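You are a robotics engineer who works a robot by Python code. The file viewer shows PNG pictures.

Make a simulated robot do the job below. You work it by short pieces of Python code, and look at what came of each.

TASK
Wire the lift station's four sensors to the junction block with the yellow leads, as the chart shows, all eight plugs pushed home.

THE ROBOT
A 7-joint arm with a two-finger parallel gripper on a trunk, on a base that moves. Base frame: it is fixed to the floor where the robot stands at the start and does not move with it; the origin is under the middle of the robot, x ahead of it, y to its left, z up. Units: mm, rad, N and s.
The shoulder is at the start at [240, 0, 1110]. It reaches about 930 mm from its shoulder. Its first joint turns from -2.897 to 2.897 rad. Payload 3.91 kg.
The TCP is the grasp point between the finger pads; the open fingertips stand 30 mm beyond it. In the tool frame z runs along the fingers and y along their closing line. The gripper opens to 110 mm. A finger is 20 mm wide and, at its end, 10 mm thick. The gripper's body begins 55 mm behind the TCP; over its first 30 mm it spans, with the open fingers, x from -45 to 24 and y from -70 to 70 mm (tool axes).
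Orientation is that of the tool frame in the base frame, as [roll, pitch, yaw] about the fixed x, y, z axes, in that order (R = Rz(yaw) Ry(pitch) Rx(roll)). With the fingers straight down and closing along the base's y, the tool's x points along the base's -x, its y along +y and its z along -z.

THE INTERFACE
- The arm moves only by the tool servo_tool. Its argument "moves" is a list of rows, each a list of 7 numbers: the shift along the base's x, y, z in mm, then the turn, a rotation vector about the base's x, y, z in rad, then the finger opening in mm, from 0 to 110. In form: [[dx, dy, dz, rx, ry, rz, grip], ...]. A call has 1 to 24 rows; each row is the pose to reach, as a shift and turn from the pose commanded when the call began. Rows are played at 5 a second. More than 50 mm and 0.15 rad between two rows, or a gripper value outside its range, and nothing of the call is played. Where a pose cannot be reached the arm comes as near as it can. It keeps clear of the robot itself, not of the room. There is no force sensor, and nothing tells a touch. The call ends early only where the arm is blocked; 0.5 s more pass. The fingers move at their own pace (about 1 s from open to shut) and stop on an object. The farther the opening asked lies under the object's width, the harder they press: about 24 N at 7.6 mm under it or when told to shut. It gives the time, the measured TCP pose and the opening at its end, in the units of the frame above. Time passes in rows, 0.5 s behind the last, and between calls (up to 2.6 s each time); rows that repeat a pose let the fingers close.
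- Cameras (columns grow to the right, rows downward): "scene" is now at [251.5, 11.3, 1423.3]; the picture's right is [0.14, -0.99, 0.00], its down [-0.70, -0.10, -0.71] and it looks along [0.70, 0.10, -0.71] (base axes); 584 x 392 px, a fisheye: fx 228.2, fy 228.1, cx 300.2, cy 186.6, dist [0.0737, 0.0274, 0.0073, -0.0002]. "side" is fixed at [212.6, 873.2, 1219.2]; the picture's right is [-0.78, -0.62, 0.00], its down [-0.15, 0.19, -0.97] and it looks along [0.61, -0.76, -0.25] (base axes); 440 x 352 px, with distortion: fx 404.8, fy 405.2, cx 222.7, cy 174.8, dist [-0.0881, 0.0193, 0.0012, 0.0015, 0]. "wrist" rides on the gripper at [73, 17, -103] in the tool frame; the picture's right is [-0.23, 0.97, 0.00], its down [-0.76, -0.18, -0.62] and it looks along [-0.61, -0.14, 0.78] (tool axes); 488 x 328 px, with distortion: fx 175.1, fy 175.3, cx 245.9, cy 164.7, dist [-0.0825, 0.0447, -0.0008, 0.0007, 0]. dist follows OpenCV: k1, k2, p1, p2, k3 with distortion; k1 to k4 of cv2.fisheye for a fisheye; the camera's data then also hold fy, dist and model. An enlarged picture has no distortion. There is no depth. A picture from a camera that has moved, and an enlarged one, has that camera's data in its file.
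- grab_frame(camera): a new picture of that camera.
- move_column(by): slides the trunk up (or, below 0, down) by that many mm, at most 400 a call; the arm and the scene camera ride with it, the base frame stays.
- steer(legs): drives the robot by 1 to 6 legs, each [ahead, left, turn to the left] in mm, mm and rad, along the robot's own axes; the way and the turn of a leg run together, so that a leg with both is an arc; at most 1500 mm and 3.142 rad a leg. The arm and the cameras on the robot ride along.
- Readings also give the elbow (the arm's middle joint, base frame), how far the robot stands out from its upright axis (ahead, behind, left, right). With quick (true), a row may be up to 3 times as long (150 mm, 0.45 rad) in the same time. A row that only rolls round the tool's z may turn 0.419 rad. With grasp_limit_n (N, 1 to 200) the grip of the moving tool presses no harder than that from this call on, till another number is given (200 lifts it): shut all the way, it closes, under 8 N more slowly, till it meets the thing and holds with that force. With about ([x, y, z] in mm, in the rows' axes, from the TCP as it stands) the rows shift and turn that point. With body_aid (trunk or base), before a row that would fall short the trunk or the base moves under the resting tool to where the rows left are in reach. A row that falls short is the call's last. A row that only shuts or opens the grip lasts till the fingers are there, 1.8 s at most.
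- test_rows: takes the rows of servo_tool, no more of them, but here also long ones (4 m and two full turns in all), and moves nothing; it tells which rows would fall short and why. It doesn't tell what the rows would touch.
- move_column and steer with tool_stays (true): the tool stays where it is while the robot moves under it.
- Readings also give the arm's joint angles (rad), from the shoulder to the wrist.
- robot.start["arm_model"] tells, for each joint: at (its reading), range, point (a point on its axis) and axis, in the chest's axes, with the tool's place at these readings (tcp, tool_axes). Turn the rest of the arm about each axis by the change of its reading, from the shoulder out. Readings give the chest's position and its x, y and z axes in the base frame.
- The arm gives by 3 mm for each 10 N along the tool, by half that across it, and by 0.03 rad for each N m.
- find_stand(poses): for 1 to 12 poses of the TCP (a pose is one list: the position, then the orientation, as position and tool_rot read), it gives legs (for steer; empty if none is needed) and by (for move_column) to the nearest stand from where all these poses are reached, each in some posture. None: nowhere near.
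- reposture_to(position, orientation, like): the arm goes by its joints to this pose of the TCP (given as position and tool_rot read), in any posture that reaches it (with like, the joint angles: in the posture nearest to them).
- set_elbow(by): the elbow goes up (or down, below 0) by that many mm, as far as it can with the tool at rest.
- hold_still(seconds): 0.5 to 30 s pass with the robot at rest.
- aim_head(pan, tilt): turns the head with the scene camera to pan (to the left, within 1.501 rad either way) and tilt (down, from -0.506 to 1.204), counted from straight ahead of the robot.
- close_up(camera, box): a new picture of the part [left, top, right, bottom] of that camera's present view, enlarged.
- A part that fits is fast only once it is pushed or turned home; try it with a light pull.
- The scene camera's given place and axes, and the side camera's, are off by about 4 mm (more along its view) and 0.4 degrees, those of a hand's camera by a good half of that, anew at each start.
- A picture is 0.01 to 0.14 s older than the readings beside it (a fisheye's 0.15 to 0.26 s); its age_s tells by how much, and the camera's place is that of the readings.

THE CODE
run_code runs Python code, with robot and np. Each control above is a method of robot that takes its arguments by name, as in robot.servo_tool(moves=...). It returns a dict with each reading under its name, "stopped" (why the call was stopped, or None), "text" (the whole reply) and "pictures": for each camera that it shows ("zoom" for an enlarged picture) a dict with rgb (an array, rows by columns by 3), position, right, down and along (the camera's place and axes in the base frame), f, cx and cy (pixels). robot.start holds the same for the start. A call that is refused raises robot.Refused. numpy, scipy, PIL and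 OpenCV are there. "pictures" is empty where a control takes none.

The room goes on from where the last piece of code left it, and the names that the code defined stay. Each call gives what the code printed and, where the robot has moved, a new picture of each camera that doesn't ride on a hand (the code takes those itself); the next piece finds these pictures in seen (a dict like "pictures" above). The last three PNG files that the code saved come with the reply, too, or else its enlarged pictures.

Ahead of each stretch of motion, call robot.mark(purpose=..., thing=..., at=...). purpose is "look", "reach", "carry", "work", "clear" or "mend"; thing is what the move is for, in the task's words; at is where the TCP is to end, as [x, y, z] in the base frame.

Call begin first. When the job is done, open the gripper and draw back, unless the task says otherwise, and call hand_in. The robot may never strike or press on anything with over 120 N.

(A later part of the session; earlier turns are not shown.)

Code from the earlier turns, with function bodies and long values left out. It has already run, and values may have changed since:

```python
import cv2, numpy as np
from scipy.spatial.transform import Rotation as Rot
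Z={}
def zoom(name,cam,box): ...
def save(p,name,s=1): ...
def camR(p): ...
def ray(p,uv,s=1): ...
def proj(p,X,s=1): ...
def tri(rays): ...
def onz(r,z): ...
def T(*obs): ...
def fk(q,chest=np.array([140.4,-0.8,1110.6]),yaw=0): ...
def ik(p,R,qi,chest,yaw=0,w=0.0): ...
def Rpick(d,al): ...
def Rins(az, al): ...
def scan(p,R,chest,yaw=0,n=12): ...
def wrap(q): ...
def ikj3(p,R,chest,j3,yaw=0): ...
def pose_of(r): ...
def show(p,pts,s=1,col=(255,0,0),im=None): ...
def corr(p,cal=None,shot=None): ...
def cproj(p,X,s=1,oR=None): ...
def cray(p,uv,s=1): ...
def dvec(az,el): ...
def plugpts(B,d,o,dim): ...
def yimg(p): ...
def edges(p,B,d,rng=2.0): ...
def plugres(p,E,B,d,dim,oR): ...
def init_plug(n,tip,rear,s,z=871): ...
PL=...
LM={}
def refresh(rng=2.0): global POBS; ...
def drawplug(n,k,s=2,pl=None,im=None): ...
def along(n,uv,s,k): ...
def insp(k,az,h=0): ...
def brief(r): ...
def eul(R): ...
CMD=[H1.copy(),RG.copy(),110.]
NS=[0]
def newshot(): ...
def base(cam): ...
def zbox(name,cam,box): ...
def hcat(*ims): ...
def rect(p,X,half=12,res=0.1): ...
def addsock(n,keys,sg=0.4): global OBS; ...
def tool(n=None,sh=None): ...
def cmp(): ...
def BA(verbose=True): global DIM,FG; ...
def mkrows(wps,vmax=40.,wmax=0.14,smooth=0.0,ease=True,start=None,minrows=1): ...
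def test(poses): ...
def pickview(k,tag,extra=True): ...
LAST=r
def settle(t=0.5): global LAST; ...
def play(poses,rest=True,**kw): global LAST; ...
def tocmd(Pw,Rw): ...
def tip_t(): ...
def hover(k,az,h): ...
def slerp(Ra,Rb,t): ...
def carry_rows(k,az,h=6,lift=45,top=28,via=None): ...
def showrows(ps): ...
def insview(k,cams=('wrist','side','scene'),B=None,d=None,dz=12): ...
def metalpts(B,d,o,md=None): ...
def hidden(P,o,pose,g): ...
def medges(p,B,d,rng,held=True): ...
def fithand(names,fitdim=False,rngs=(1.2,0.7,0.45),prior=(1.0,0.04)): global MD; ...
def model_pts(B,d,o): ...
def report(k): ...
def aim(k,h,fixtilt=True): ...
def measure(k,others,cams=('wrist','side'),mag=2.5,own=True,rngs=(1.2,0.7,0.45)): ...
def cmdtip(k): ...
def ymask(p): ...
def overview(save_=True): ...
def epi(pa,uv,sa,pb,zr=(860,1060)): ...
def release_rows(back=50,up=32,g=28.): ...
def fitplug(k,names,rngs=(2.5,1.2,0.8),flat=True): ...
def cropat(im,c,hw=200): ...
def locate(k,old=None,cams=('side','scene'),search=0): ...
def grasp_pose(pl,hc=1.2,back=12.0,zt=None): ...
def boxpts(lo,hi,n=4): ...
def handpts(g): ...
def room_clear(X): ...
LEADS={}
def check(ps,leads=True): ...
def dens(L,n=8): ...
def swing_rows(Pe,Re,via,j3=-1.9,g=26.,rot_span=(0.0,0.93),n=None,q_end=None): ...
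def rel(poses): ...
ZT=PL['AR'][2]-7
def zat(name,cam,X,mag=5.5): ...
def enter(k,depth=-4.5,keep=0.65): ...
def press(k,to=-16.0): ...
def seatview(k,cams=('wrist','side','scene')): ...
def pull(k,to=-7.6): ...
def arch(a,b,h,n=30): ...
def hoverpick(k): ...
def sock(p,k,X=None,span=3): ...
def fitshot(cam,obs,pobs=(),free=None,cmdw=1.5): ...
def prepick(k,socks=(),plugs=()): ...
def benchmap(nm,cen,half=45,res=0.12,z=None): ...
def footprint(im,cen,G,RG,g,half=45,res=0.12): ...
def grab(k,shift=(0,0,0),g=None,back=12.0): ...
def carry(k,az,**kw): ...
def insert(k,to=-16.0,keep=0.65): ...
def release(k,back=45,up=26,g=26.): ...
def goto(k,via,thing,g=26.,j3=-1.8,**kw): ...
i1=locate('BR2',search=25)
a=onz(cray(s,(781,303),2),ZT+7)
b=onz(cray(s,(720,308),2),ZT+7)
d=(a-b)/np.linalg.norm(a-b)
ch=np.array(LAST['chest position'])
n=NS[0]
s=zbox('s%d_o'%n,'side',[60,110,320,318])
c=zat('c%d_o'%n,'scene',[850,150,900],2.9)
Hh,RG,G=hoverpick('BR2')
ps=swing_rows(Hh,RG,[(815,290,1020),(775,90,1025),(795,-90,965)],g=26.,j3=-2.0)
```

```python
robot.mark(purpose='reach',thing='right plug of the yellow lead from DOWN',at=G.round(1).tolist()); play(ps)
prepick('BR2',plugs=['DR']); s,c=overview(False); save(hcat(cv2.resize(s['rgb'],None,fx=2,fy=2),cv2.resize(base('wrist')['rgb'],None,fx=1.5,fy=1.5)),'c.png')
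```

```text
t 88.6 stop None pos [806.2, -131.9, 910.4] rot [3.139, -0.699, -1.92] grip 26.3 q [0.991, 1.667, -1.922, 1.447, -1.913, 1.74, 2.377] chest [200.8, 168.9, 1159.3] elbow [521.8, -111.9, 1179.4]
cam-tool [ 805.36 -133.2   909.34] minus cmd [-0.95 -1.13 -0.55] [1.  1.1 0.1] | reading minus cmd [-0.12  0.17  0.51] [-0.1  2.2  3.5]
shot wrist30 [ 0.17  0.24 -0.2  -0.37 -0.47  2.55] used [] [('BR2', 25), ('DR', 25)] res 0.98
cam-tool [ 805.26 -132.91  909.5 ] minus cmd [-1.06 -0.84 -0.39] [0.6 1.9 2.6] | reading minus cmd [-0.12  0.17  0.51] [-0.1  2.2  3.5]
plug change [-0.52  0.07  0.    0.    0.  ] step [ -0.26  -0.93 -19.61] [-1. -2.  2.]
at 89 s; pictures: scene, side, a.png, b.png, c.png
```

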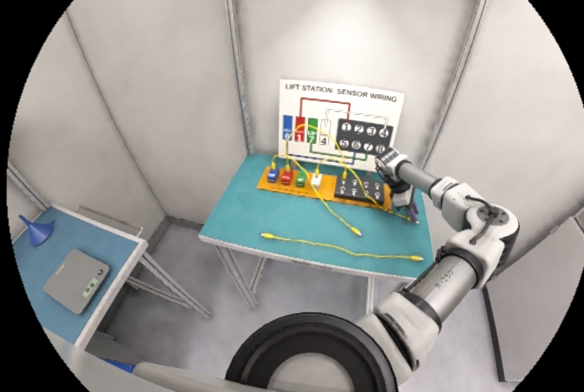

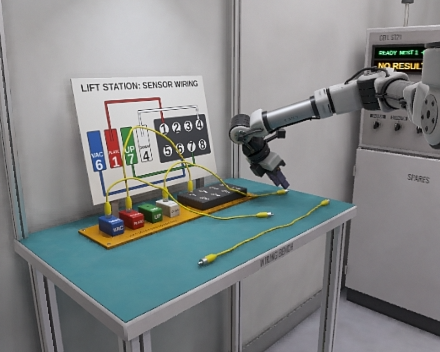

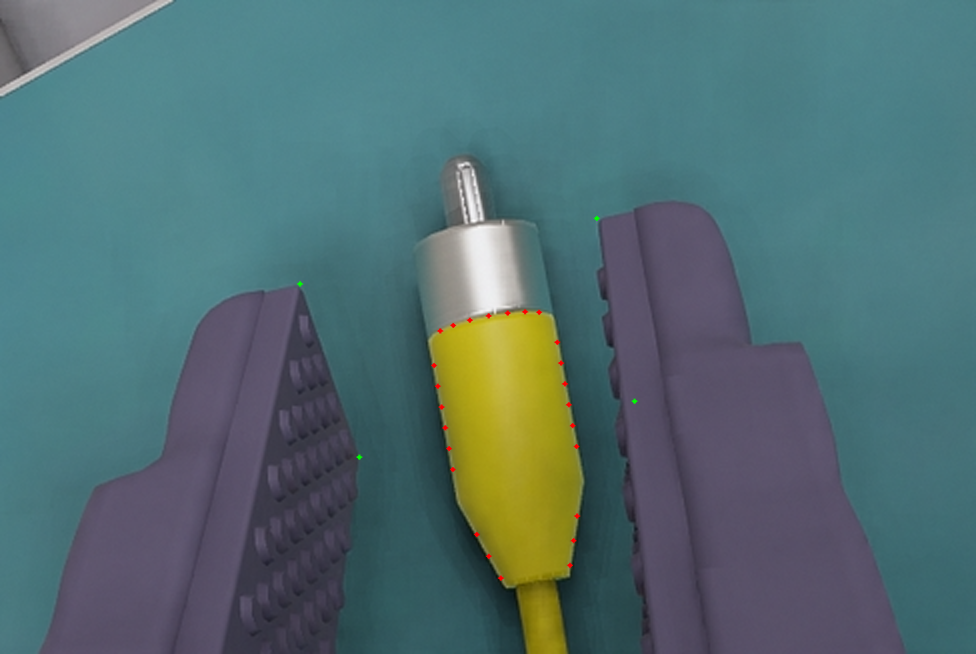

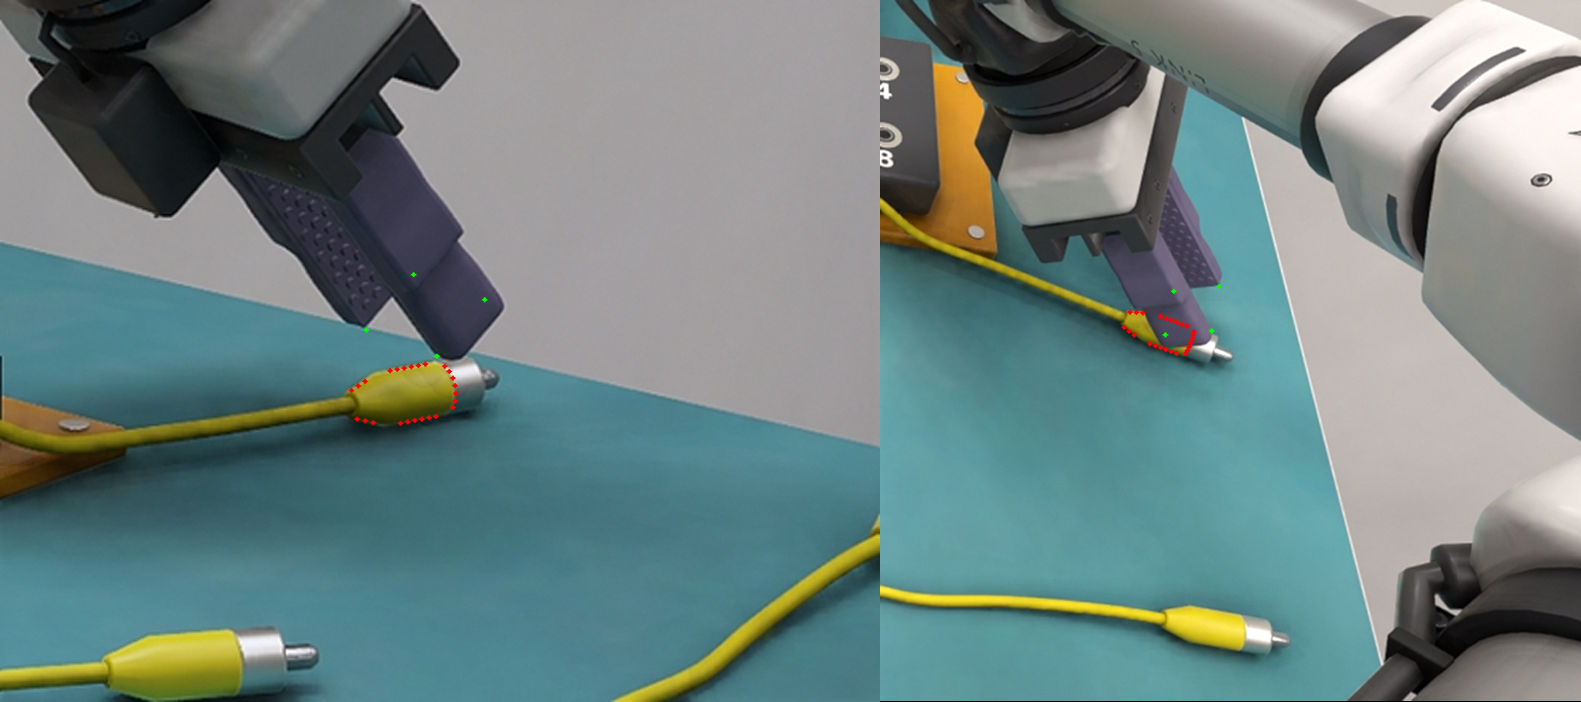

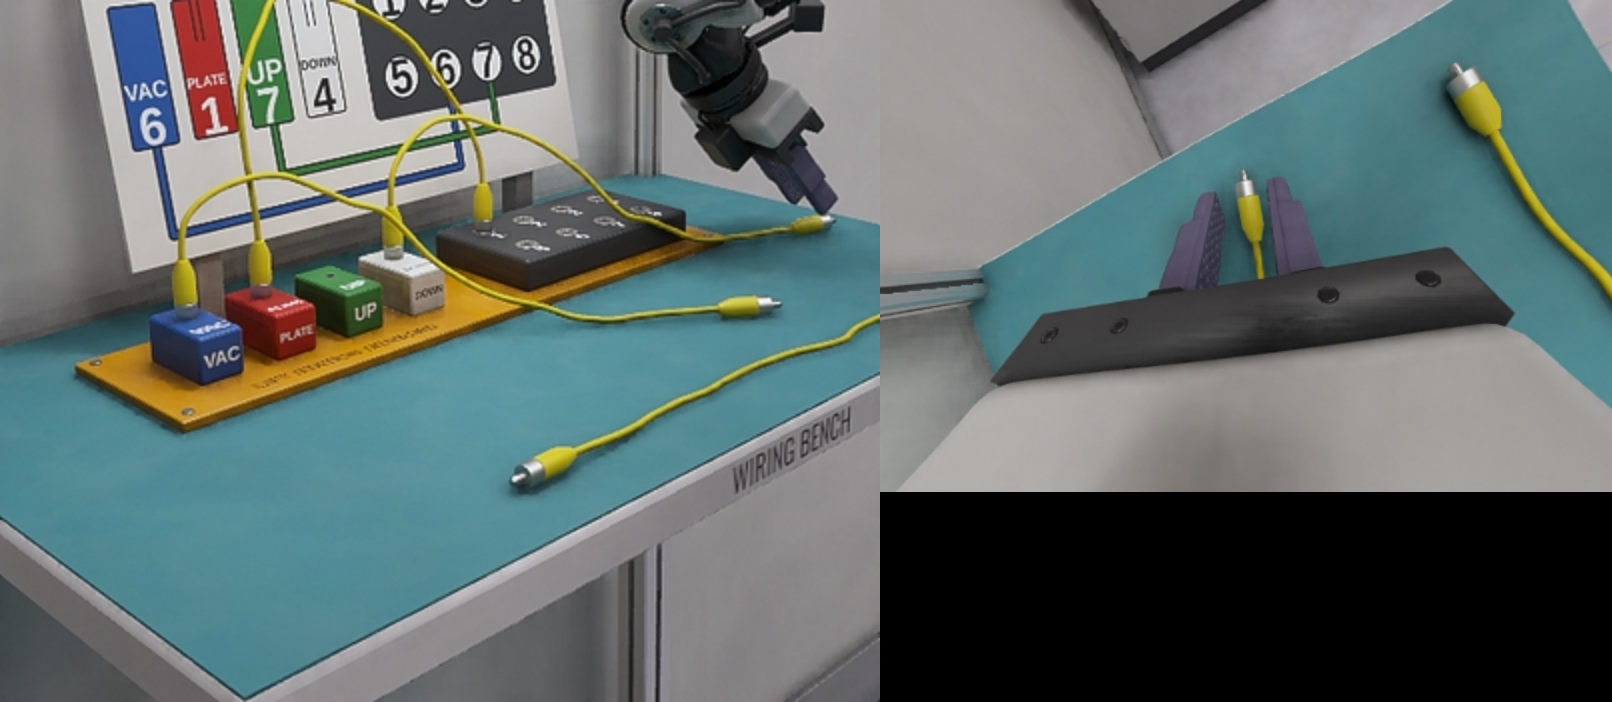

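```python
grab('BR2',shift=(0,0,-0.3))
```

```text
t 90.8 stop None pos [805.4, -134.2, 889.3] rot [3.139, -0.697, -1.922] grip 12.7 q [0.981, 1.637, -1.944, 1.426, -1.932, 1.717, 2.386] chest [200.8, 168.9, 1159.3] elbow [526.7, -112.5, 1168.9]
cam-tool [ 805.48 -133.83  889.24] minus cmd [-0.57 -0.83 -0.74] [ 0.5  4.4 -2.2] | reading minus cmd [-0.65 -1.19 -0.68] [ 2.3  3.4 -0.5]
shot wrist31 [-0.07 -0.11 -0.11  1.13  0.02  0.69] used [] [] res None
in hand from bench pose [ 3.43  0.38 32.97]
hand [ 3.11 -0.06 33.28] [0.754, 0.004, 0.657] change [ 0.51 -0.06 -0.12] [-19.   4.] sd [0.21 0.08 0.52] [7. 4.] n [29] med 0.5 MD [ 6.95 10.09  2.66 19.71]
at 91 s; pictures: scene, side, a.png, b.png
```

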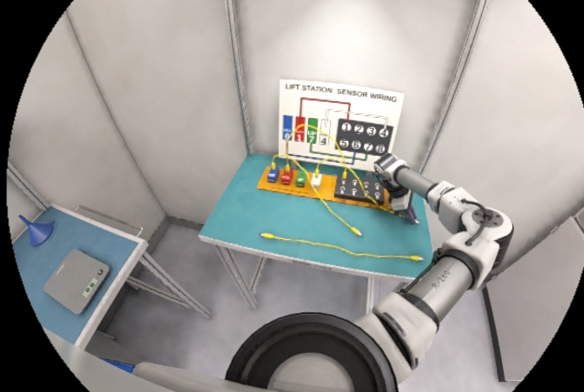

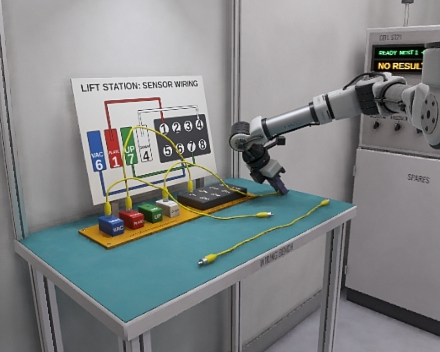

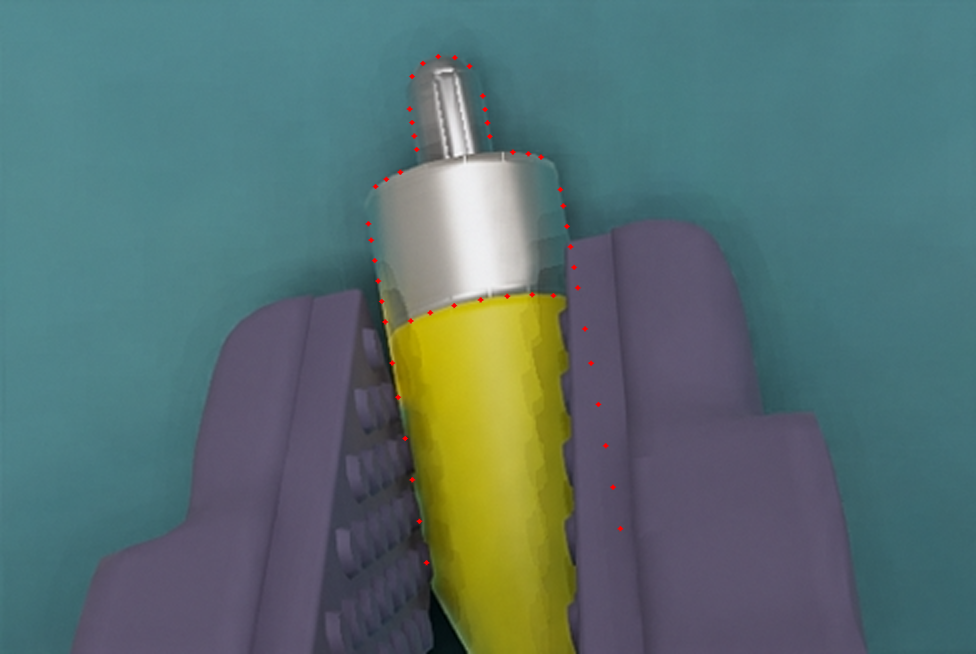

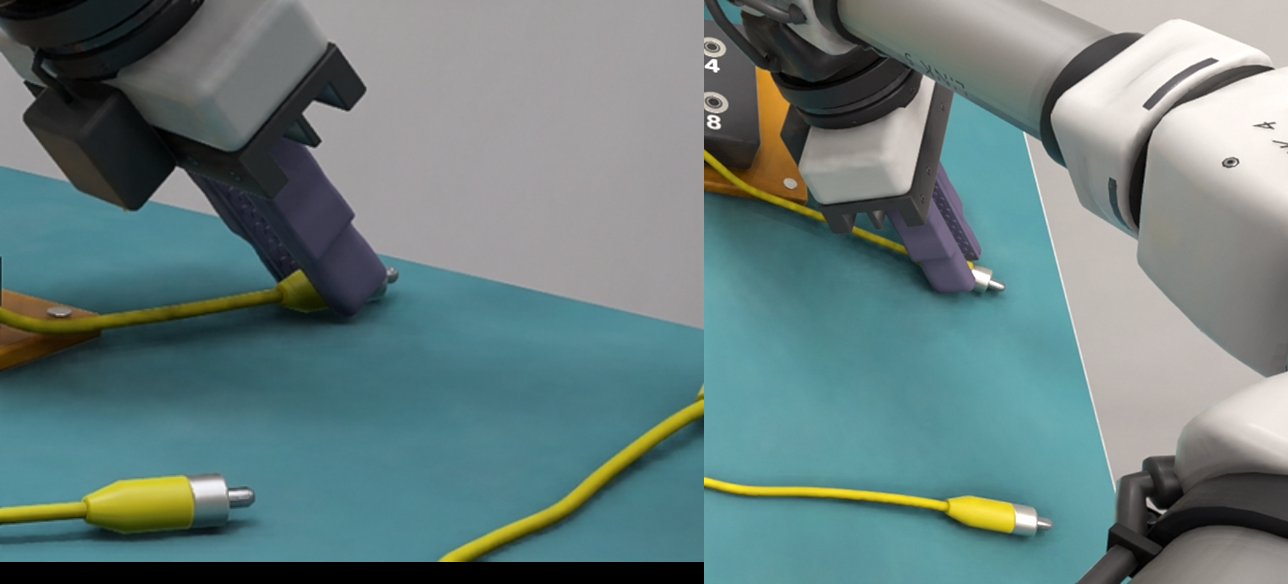

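```python
LEADS.pop('B')
if carry('4',45,h=5,top=26) is None:
    measure('4',['3','8','7','2'],rngs=(1.8,0.8,0.45)); save(base('wrist'),'b.png',1.6); save(zbox('tmp','side',[80,100,320,292]),'c.png',2)
```

```text
clear {'fing/bench': (14, 0), 'fing/block': (22, 14), 'fing/chart': (30, 14)}
rows 15 max step [23.443, 0.131]
every row is in reach
t 94.7 stop None pos [916.2, -42.0, 941.2] rot [3.14, 0.854, -2.359] grip 12.7 q [1.223, 1.204, -1.323, 1.354, -1.386, 1.096, 2.304] chest [200.8, 168.9, 1159.3] elbow [446.8, -137.3, 1037.7]
cam-tool [916.71 -42.85 940.58] minus cmd [ 0.52 -0.5  -1.64] [ 1.2  6.2 -1.6] | reading minus cmd [ 0.01  0.35 -1.02] [ 3.4  3.5 -1.6]
shot wrist32 [-0.35  0.2  -0.42  2.06 -0.01  0.03] used ['4', '3', '8', '7'] [] res 0.4
cam-tool [916.65 -43.41 941.  ] minus cmd [ 0.46 -1.07 -1.22] [ 2.4  4.6 -2. ] | reading minus cmd [ 0.01  0.35 -1.02] [ 3.4  3.5 -1.6]
hand [ 3.32  0.02 32.82] [0.759, -0.002, 0.651] change [ 0.22  0.08 -0.46] [ 7. -6.] sd [0.03 0.05 0.06] [4. 4.] n [28, 35] med 0.12 MD [ 6.95 10.09  2.66 19.71]
tip minus socket [-0.14 -1.46  3.88] axis [-0.006, -0.007, -1.0]
at 95 s; pictures: scene, side, a.png, b.png, c.png
```

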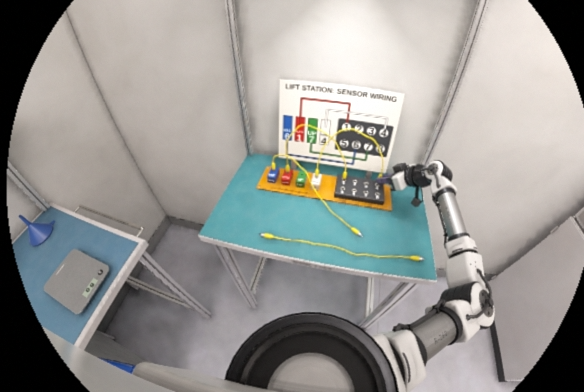

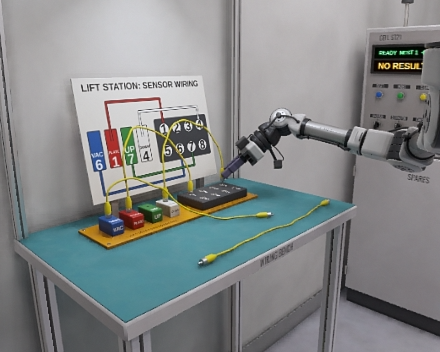

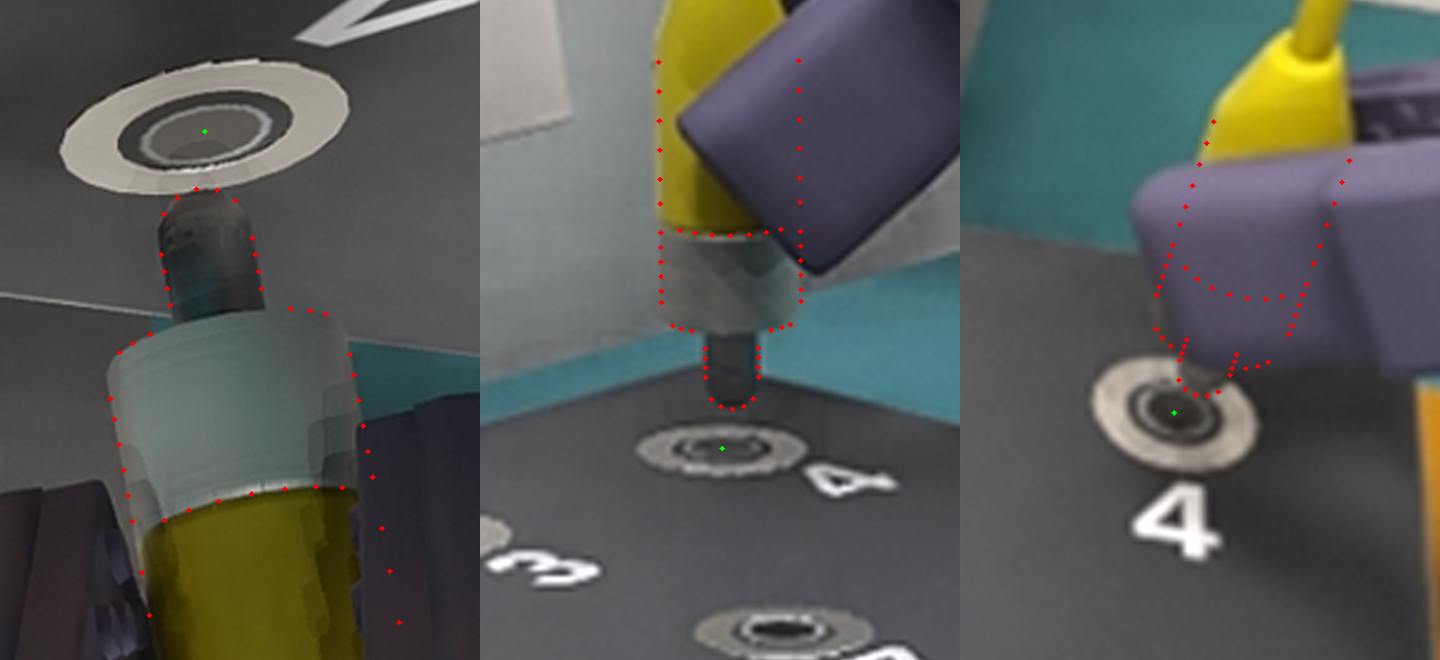

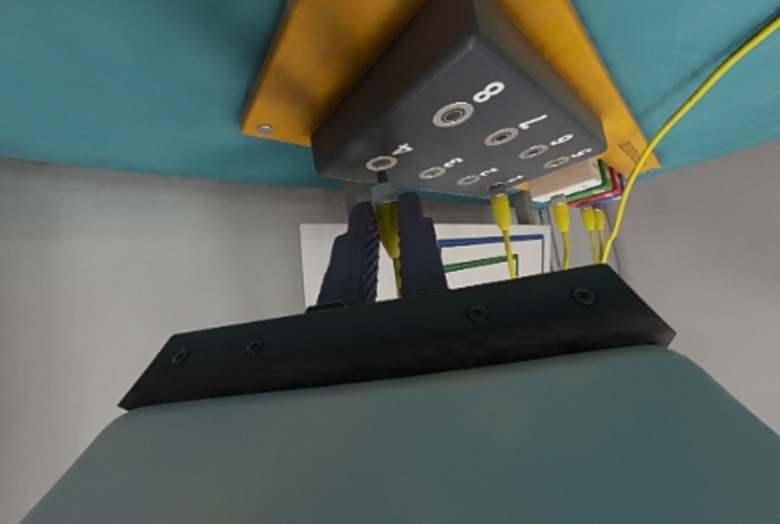

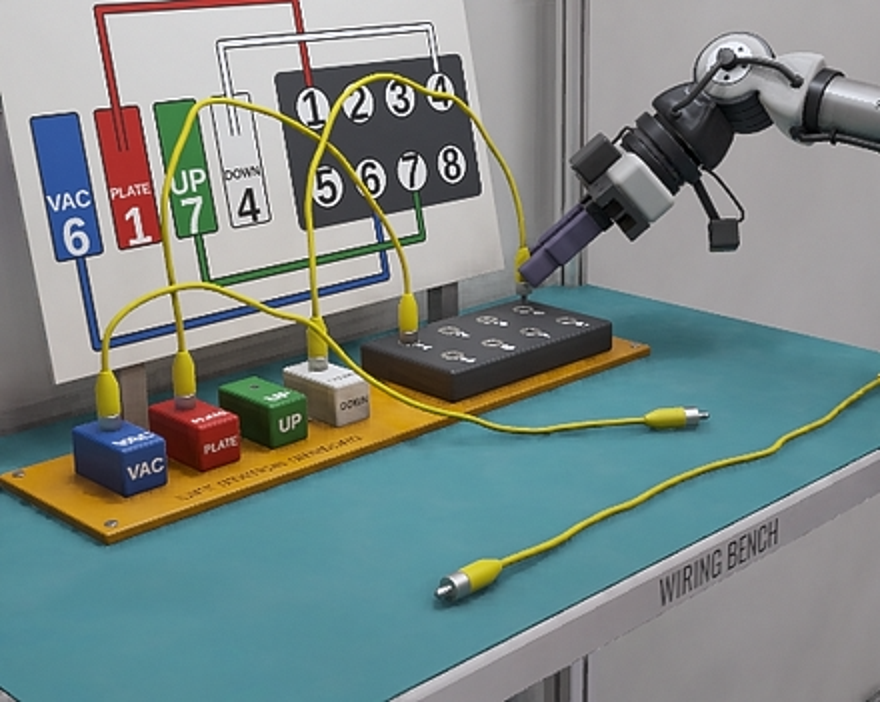

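```python
enter('4'); measure('4',['3','8','7'],own=False,rngs=(1.5,0.8,0.45))
```

```text
t 96.7 stop None pos [916.4, -40.8, 935.3] rot [-3.131, 0.863, -2.349] grip 12.7 q [1.225, 1.187, -1.326, 1.358, -1.391, 1.079, 2.292] chest [200.5, 169.0, 1159.3] elbow [446.0, -136.6, 1034.2]
cam-tool [915.74 -40.82 933.58] minus cmd [-0.44  0.71 -0.06] [-2.8 -1.9  0.3] | reading minus cmd [0.22 0.73 1.65] [-2.5 -2.8 -0.9]
commanded tip [-0.19  0.64 -3.24]
shot wrist33 [-0.8   0.9   0.34  1.08  0.91  0.18] used ['3', '8', '7'] [] res 0.48
cam-tool [916.7  -41.45 934.44] minus cmd [0.51 0.08 0.79] [-2.4 -2.8 -0.8] | reading minus cmd [0.22 0.73 1.65] [-2.5 -2.8 -0.9]
hand [ 3.45 -0.02 32.65] [0.771, -0.004, 0.637] change [ 0.13 -0.04 -0.17] [19. -3.] sd [0.03 0.05 0.06] [4. 4.] n [29, 34] med 0.33 MD [ 6.95 10.09  2.66 19.71]
tip minus socket [ 0.1   0.12 -2.43] axis [-0.005, -0.02, -1.0]
at 97 s; pictures: scene, side, a.png
```

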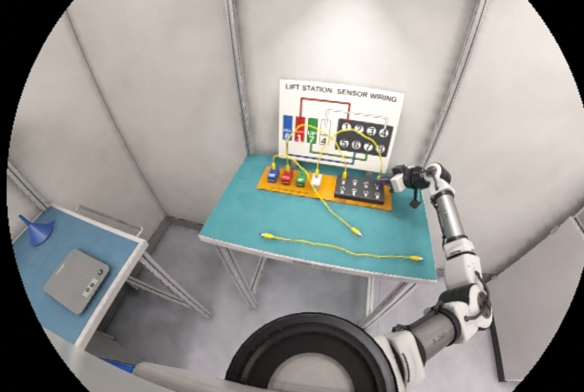

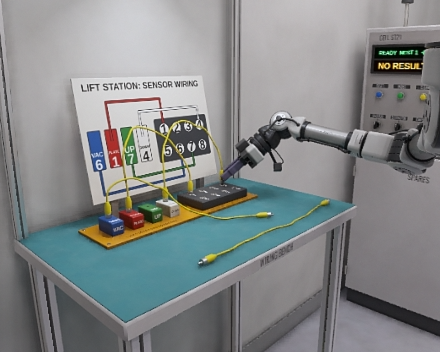

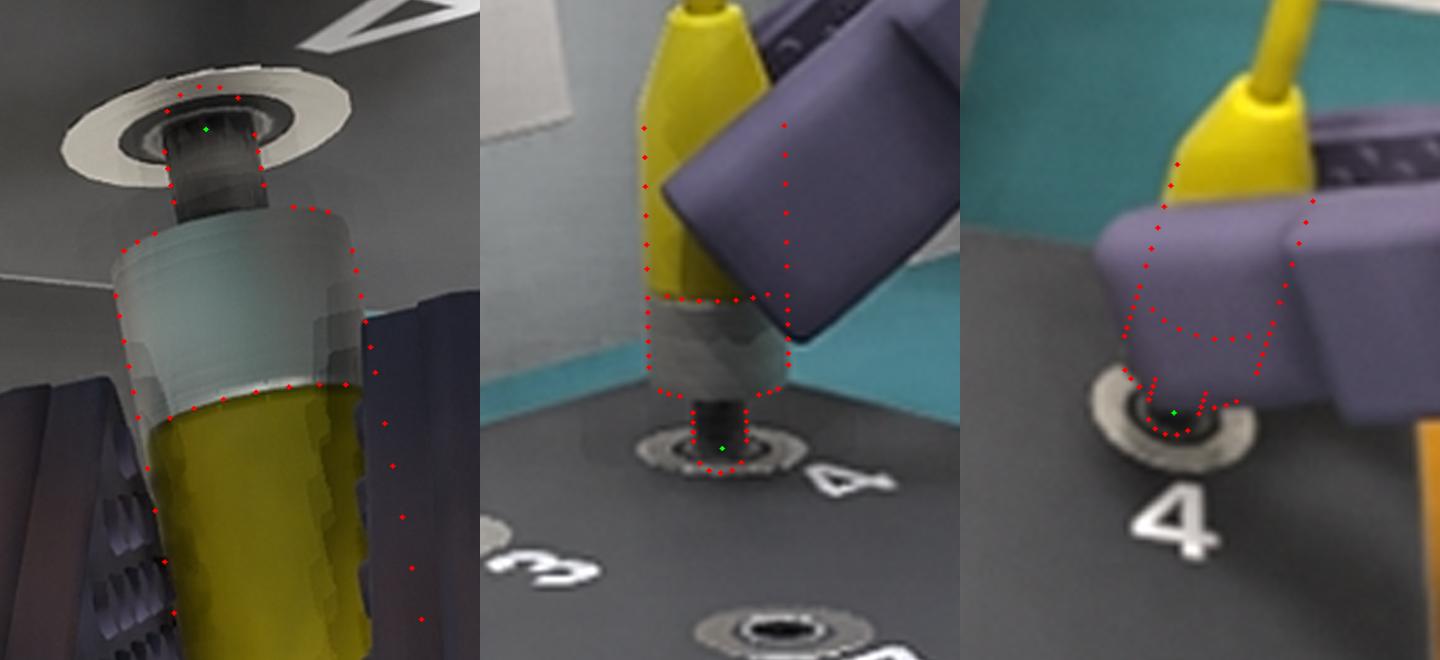

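```python
press('4'); fitshot('wrist',[],cmdw=50); seatview('4',('wrist','side'))
```

```text
t 98.5 stop None pos [916.1, -40.8, 927.8] rot [-3.129, 0.881, -2.346] grip 12.7 q [1.229, 1.168, -1.328, 1.349, -1.386, 1.068, 2.265] chest [198.9, 169.7, 1159.4] elbow [446.9, -137.5, 1024.9]
cam-tool [915.61 -41.05 925.57] minus cmd [-0.57  0.48  4.7 ] [  8.2 -13.2   0.8] | reading minus cmd [-0.08  0.73  6.93] [  9.4 -16.3   0.6]
commanded tip [ -0.54   0.16 -16.  ]
shot wrist34 [ 0.13  1.    0.23  1.87 -0.16  0.4 ] used [] [] res None
at 99 s; pictures: scene, side, a.png
```

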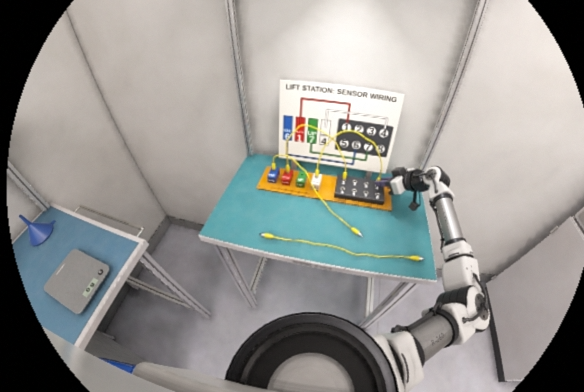

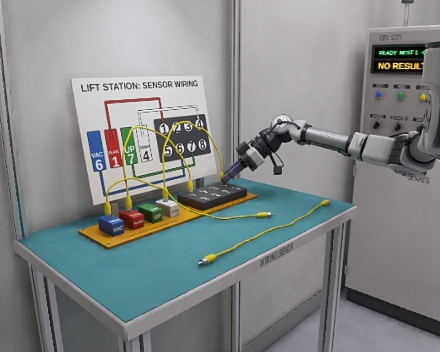

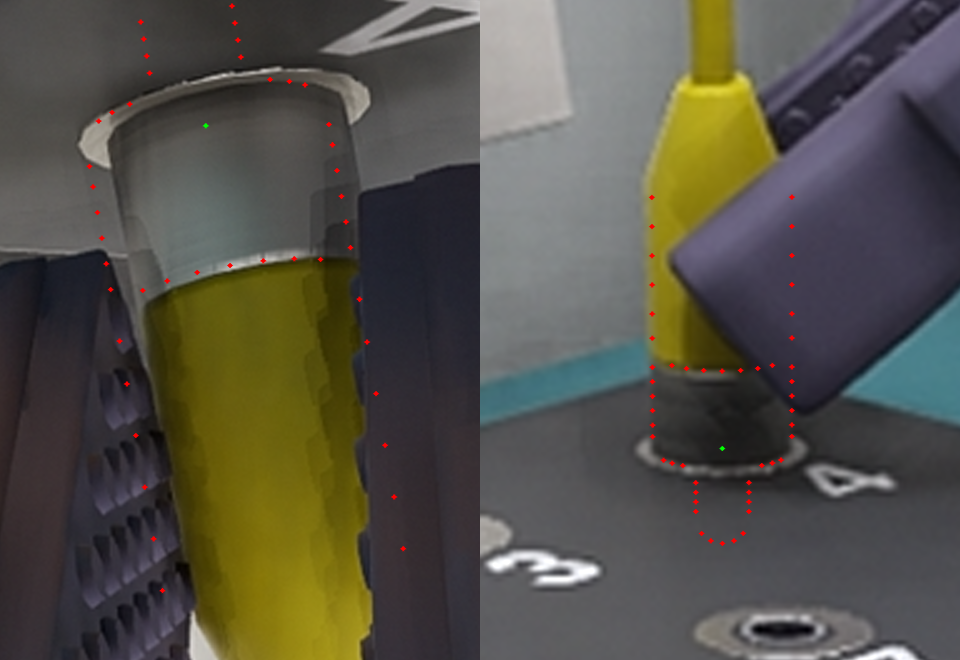

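```python
pull('4'); fitshot('wrist',[],cmdw=50); seatview('4',('wrist','side'))
save(locate('CR2'),'b.png')
ch=np.array(LAST['chest position'])
for hd in(-128,-120,-116,-112):
    v=PL['CR2'].copy(); v[3]=np.radians(hd); G,RG=grasp_pose(v)
    for dz in(0,20): print(hd,dz,[ikj3(G+[0,0,dz],RG,ch,j3)[[1,5,6]] for j3 in(-1.9,-2.15,-2.4)])
```

```text
t 99.7 stop None pos [916.6, -40.4, 928.3] rot [-3.131, 0.862, -2.35] grip 12.7 q [1.225, 1.18, -1.333, 1.353, -1.393, 1.075, 2.283] chest [200.0, 169.3, 1158.6] elbow [444.0, -137.6, 1029.5]
cam-tool [915.81 -40.35 925.44] minus cmd [-0.37  1.18 -3.82] [-3.3  0.1 -1. ] | reading minus cmd [ 0.42  1.13 -0.97] [-3.2 -2.1 -1.9]
commanded tip [-0.54  0.16 -7.6 ]
shot wrist35 [-0.01  1.4   0.24  1.23  0.33  0.59] used [] [] res None
CR2 [728.73  48.04 866.27] [-2.242, -0.01] moved [-0.02 -0.1  -0.08] n {'s35_CR2': 20, 'c35_CR2': 25} med 0.35
-128 0 [array([1.62, 1.94, 3.09]), array([1.84, 1.68, 3.07]), array([2.01, 1.48, 3.  ])]
-128 20 [array([1.67, 1.93, 3.09]), array([1.9 , 1.68, 3.06]), array([2.06, 1.48, 2.98])]
-120 0 [array([1.62, 1.93, 3.02]), array([1.86, 1.66, 3.01]), array([2.03, 1.44, 2.96])]
-120 20 [array([1.68, 1.92, 3.02]), array([1.92, 1.66, 3.  ]), array([2.09, 1.44, 2.94])]
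-116 0 [array([1.62, 1.93, 2.98]), array([1.87, 1.65, 2.98]), array([2.05, 1.42, 2.94])]
-116 20 [array([1.68, 1.92, 2.98]), array([1.93, 1.64, 2.97]), array([2.1 , 1.42, 2.91])]
-112 0 [array([1.62, 1.92, 2.94]), array([1.88, 1.64, 2.95]), array([2.06, 1.41, 2.92])]
-112 20 [array([1.68, 1.91, 2.94]), array([1.94, 1.63, 2.94]), array([2.11, 1.4 , 2.89])]
at 100 s; pictures: scene, side, a.png, b.png
```

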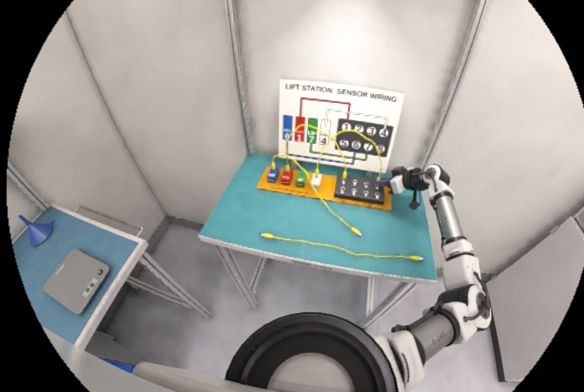

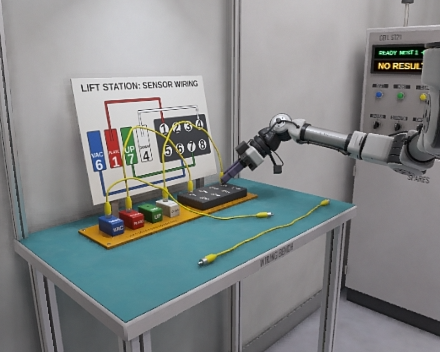

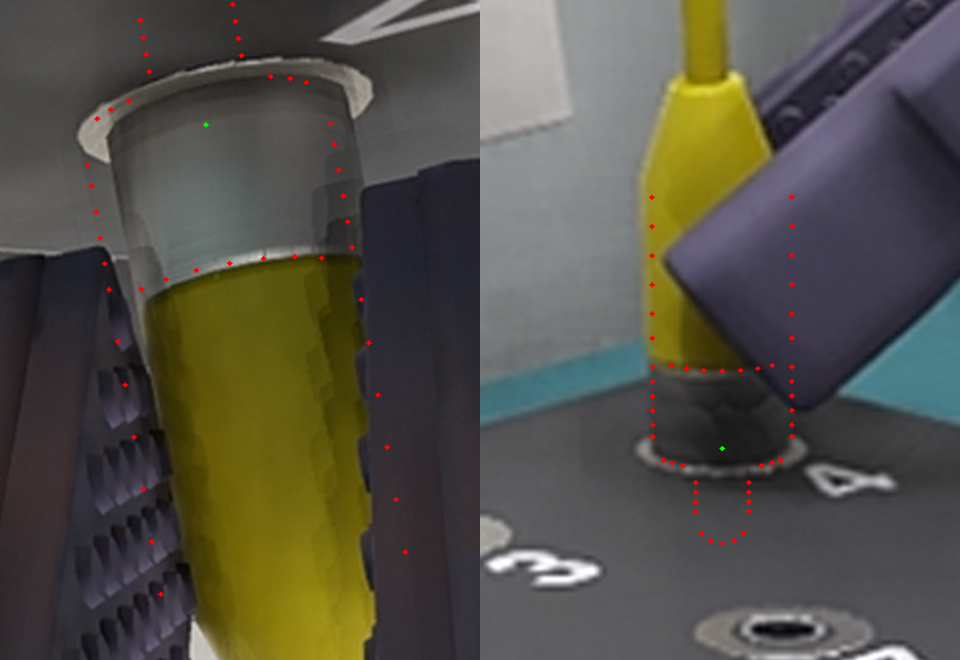

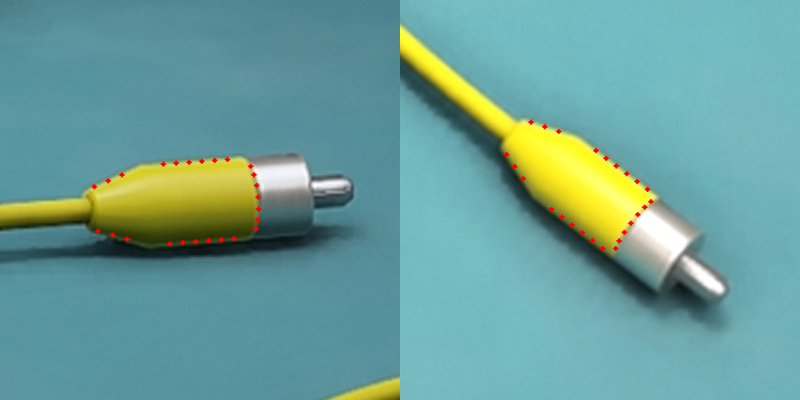

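```python
tg=[('CR2',grasp_pose(PL['CR2'])),('6',hover('6',45,-10)),('DR',grasp_pose(PL['DR'])),('7',hover('7',45,-10)),('DL',grasp_pose(PL['DL'])),('UP',hover('UP',-10,-10))]
for dx,dy in((-80,0),(0,110),(-50,80),(-30,130)):
    c_=ch+[dx,dy,0]; print('shift',dx,dy)
    for nm,(p,R) in tg: print('  ',nm,[None if q is None else q[[1,3,4,5,6]] for q in [ikj3(p,R,c_,j3) for j3 in((-1.8,-2.1) if nm in('CR2','DR','UP') else(-1.5,))]])
G,RG=grasp_pose(PL['CR2'])
print(robot.find_stand(poses=[[*map(float,p),*eul(R)] for nm,(p,R) in tg])['text'])
```

```text
shift -80 0
   CR2 [array([ 1.52,  1.3 , -1.73,  2.01,  2.89]), array([ 1.72,  1.3 , -1.43,  1.79,  2.89])]
   6 [array([ 1.29,  1.37, -1.31,  0.86,  2.41])]
   DR [array([ 1.49,  1.88, -2.27,  1.82,  2.23]), array([ 1.85,  1.88, -1.96,  1.49,  2.43])]
   7 [array([ 1.31,  1.3 , -1.22,  0.9 ,  2.29])]
   DL [array([ 1.04,  1.93, -1.65,  1.24, -0.65])]
   UP [array([ 1.56,  1.55, -2.49,  1.12, -1.64]), array([ 1.82,  1.55, -2.33,  0.93, -1.39])]
shift 0 110
   CR2 [array([ 1.51,  1.62, -1.84,  2.02,  2.84]), array([ 1.79,  1.62, -1.54,  1.72,  2.88])]
   6 [array([ 1.28,  1.44, -1.2 ,  0.99,  2.21])]
   DR [array([ 1.47,  1.95, -2.38,  1.69,  2.  ]), array([ 1.86,  1.95, -2.11,  1.37,  2.26])]
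   7 [array([ 1.3 ,  1.33, -1.11,  1.03,  2.09])]
   DL [array([ 0.81,  2.16, -1.67,  1.55, -0.82])]
   UP [array([ 1.54,  1.91, -2.58,  1.13, -1.66]), array([ 1.9 ,  1.91, -2.5 ,  0.91, -1.29])]
shift -50 80
   CR2 [array([ 1.52,  1.42, -1.81,  2.  ,  2.81]), array([ 1.75,  1.42, -1.51,  1.75,  2.83])]
   6 [array([ 1.3 ,  1.32, -1.18,  0.94,  2.23])]
   DR [array([ 1.49,  1.86, -2.33,  1.72,  2.07]), array([ 1.84,  1.86, -2.04,  1.41,  2.29])]
   7 [array([ 1.33,  1.21, -1.1 ,  0.99,  2.11])]
   DL [array([ 0.97,  2.02, -1.61,  1.38, -0.78])]
   UP [array([ 1.56,  1.72, -2.53,  1.09, -1.68]), array([ 1.86,  1.72, -2.41,  0.88, -1.37])]
shift -30 130
   CR2 [array([ 1.52,  1.47, -1.86,  1.99,  2.74]), array([ 1.76,  1.47, -1.56,  1.73,  2.78])]
   6 [array([ 1.32,  1.26, -1.11,  1.  ,  2.11])]
   DR [array([ 1.5 ,  1.82, -2.35,  1.64,  1.97]), array([ 1.84,  1.82, -2.08,  1.34,  2.19])]
   7 [array([ 1.34,  1.13, -1.03,  1.07,  1.99])]
   DL [array([ 0.94,  2.05, -1.58,  1.46, -0.88])]
   UP [array([ 1.55,  1.8 , -2.54,  1.05, -1.72]), array([ 1.88,  1.8 , -2.47,  0.83, -1.37])]
legs: []
by: 0.0
at 100 s; pictures: scene, side
```

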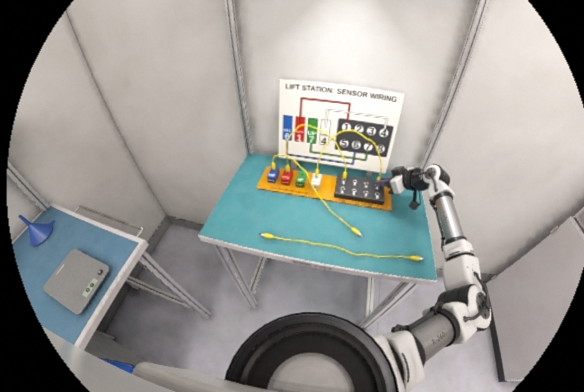

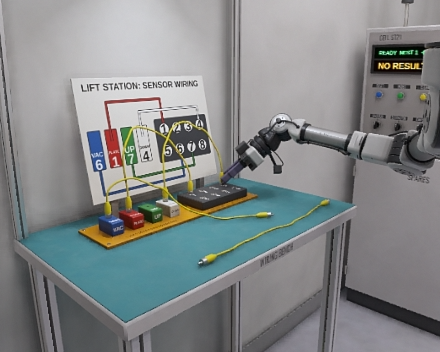

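```python
release('4',back=45,up=34)
Pb,Rb=pose_of(LAST); Pb2,Rb2=tool(); cb=np.array(LAST['chest position'])
G,RG=grasp_pose(PL['CR2'])
robot.mark(purpose='reach',thing='right plug of the yellow lead from VAC',at=G.round(1).tolist())
r=robot.steer(legs=[[-60,80,0]]); LAST=r; brief(r); print(r['robot x, y, heading']); newshot()
Pa,Ra=pose_of(r); Pa2,Ra2=tool()
dP=((Pa+Pa2)/2-CMD[0]); dR=(Rot.from_matrix(Ra@CMD[1].T).as_rotvec()+Rot.from_matrix(Ra2@CMD[1].T).as_rotvec())/2; print(dP,dR*1000,np.array(r['chest position'])-cb)
CMD[0]=CMD[0]+dP*[1,1,0]; CMD[1]=Rot.from_rotvec([0,0,dR[2]]).as_matrix()@CMD[1]; cmp()
LEADS['B']=arch('DOWN','4',155)
Hh,RG,G=hoverpick('CR2')
ps=swing_rows(Hh,RG,[(775,45,965)],g=26.,j3=-2.05); check(ps); test(ps)
save(zbox('tmp','side',[80,100,320,292]),'a.png',2); save(zat('tmp','side',LM['4']+[0,0,20],6),'b.png',2)
```

```text
t 101.6 stop None pos [884.0, -73.7, 965.8] rot [-3.131, 0.862, -2.35] grip 25.8 q [1.323, 1.216, -1.306, 1.419, -1.349, 1.147, 2.286] chest [200.0, 169.3, 1158.7] elbow [413.5, -153.8, 1041.7]
cam-tool [882.59 -73.55 962.32] minus cmd [-1.68 -0.29 -0.94] [-3.3 -0.7 -2. ] | reading minus cmd [-0.28 -0.44  2.53] [-3.2 -2.1 -1.9]
t 103.2 stop None pos [824.8, 4.4, 965.5] rot [-3.131, 0.862, -2.35] grip 25.8 q [1.323, 1.216, -1.306, 1.419, -1.349, 1.147, 2.286] chest [141.7, 247.9, 1159.5] elbow [358.0, -75.9, 1042.0]
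[0.2, 243.9, -0.002]
[-59.15  78.     1.36] [-3.63 -1.77 -2.25] [-58.3  78.6   0.8]
cam-tool [825.45   5.07 963.75] minus cmd [0.33 0.33 0.48] [-4.  -1.5 -0.4] | reading minus cmd [-0.33 -0.33  2.23] [-3.2 -2.1  0.4]
q end [ 0.74  1.75 -2.05  1.39 -1.52  1.8   2.81]
turn 1.65 way 134.0
clear {'fing/bench': (21, 13)}
rows 14 max step [11.954, 0.13]
every row is in reach
at 103 s; pictures: scene, side, a.png, b.png
```

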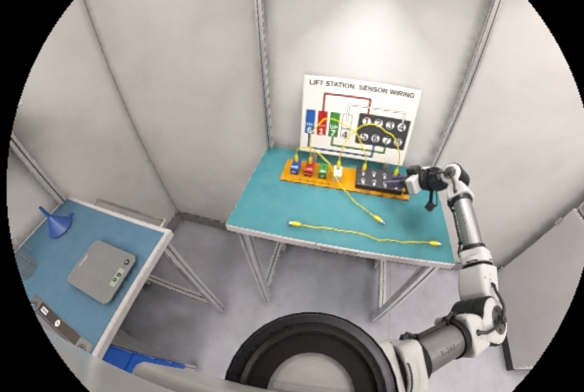

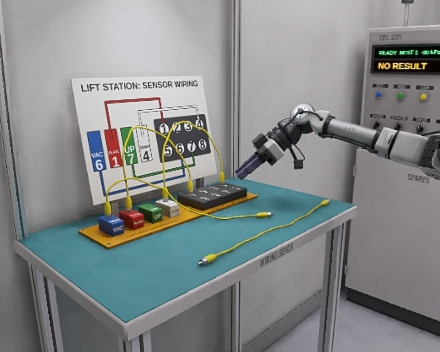

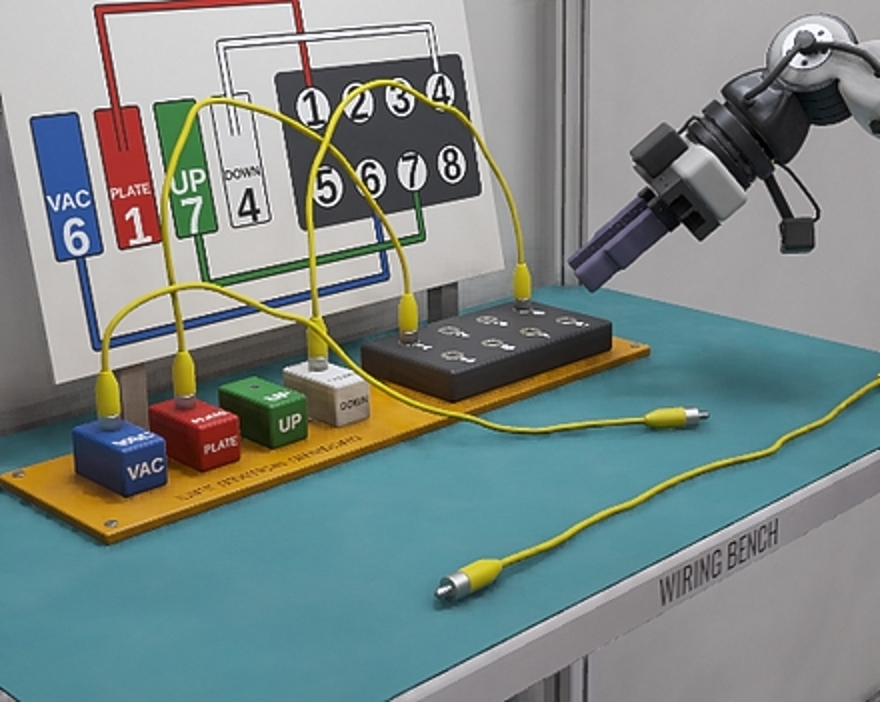

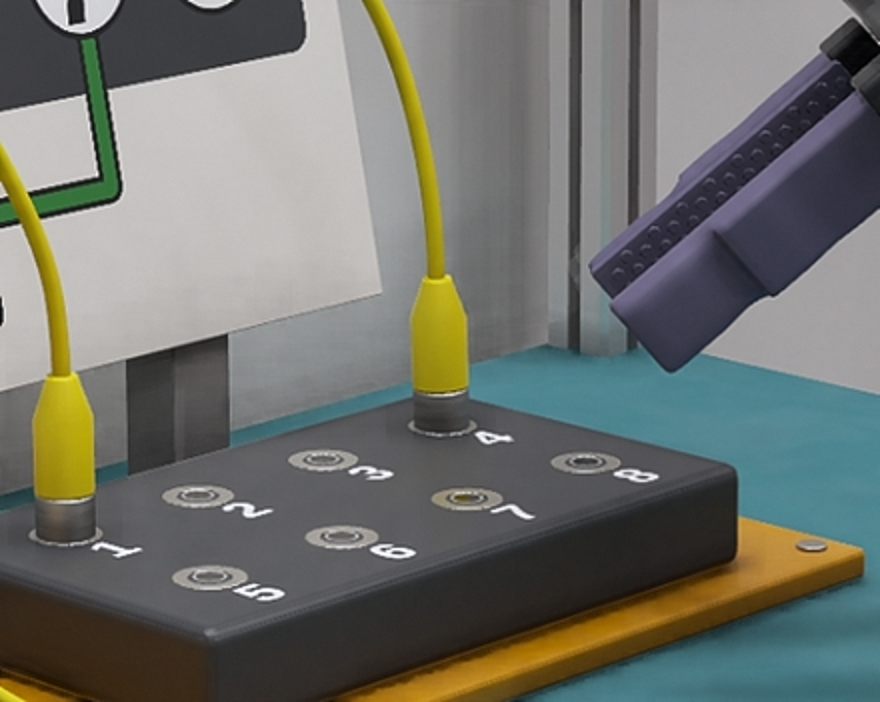

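```python
play(ps)
prepick('CR2',plugs=['DR']); s,c=overview(False); save(hcat(cv2.resize(s['rgb'],None,fx=2,fy=2),cv2.resize(base('wrist')['rgb'],None,fx=1.5,fy=1.5)),'c.png')
```

```text
t 107.0 stop None pos [744.3, 69.2, 911.6] rot [3.139, -0.699, -2.235] grip 25.8 q [0.737, 1.765, -2.068, 1.396, -1.501, 1.789, 2.806] chest [141.0, 248.1, 1160.0] elbow [527.6, 30.7, 1211.2]
cam-tool [742.18  68.02 909.54] minus cmd [-2.48 -0.09 -0.35] [0.5 2.6 0.4] | reading minus cmd [-0.36  1.09  1.71] [0.5 2.1 4.9]
shot wrist38 [-0.49  1.39 -0.08  0.76  0.28  2.23] used [] [('CR2', 25)] res 0.39
cam-tool [743.64  68.61 909.67] minus cmd [-1.02  0.5  -0.22] [0.6 2.1 2.7] | reading minus cmd [-0.36  1.09  1.71] [0.5 2.1 4.9]
plug change [-1.06  0.66  0.   -0.01  0.  ] step [ -1.18  -1.48 -19.78] [-1. -2. -8.]
at 107 s; pictures: scene, side, a.png, b.png, c.png
```

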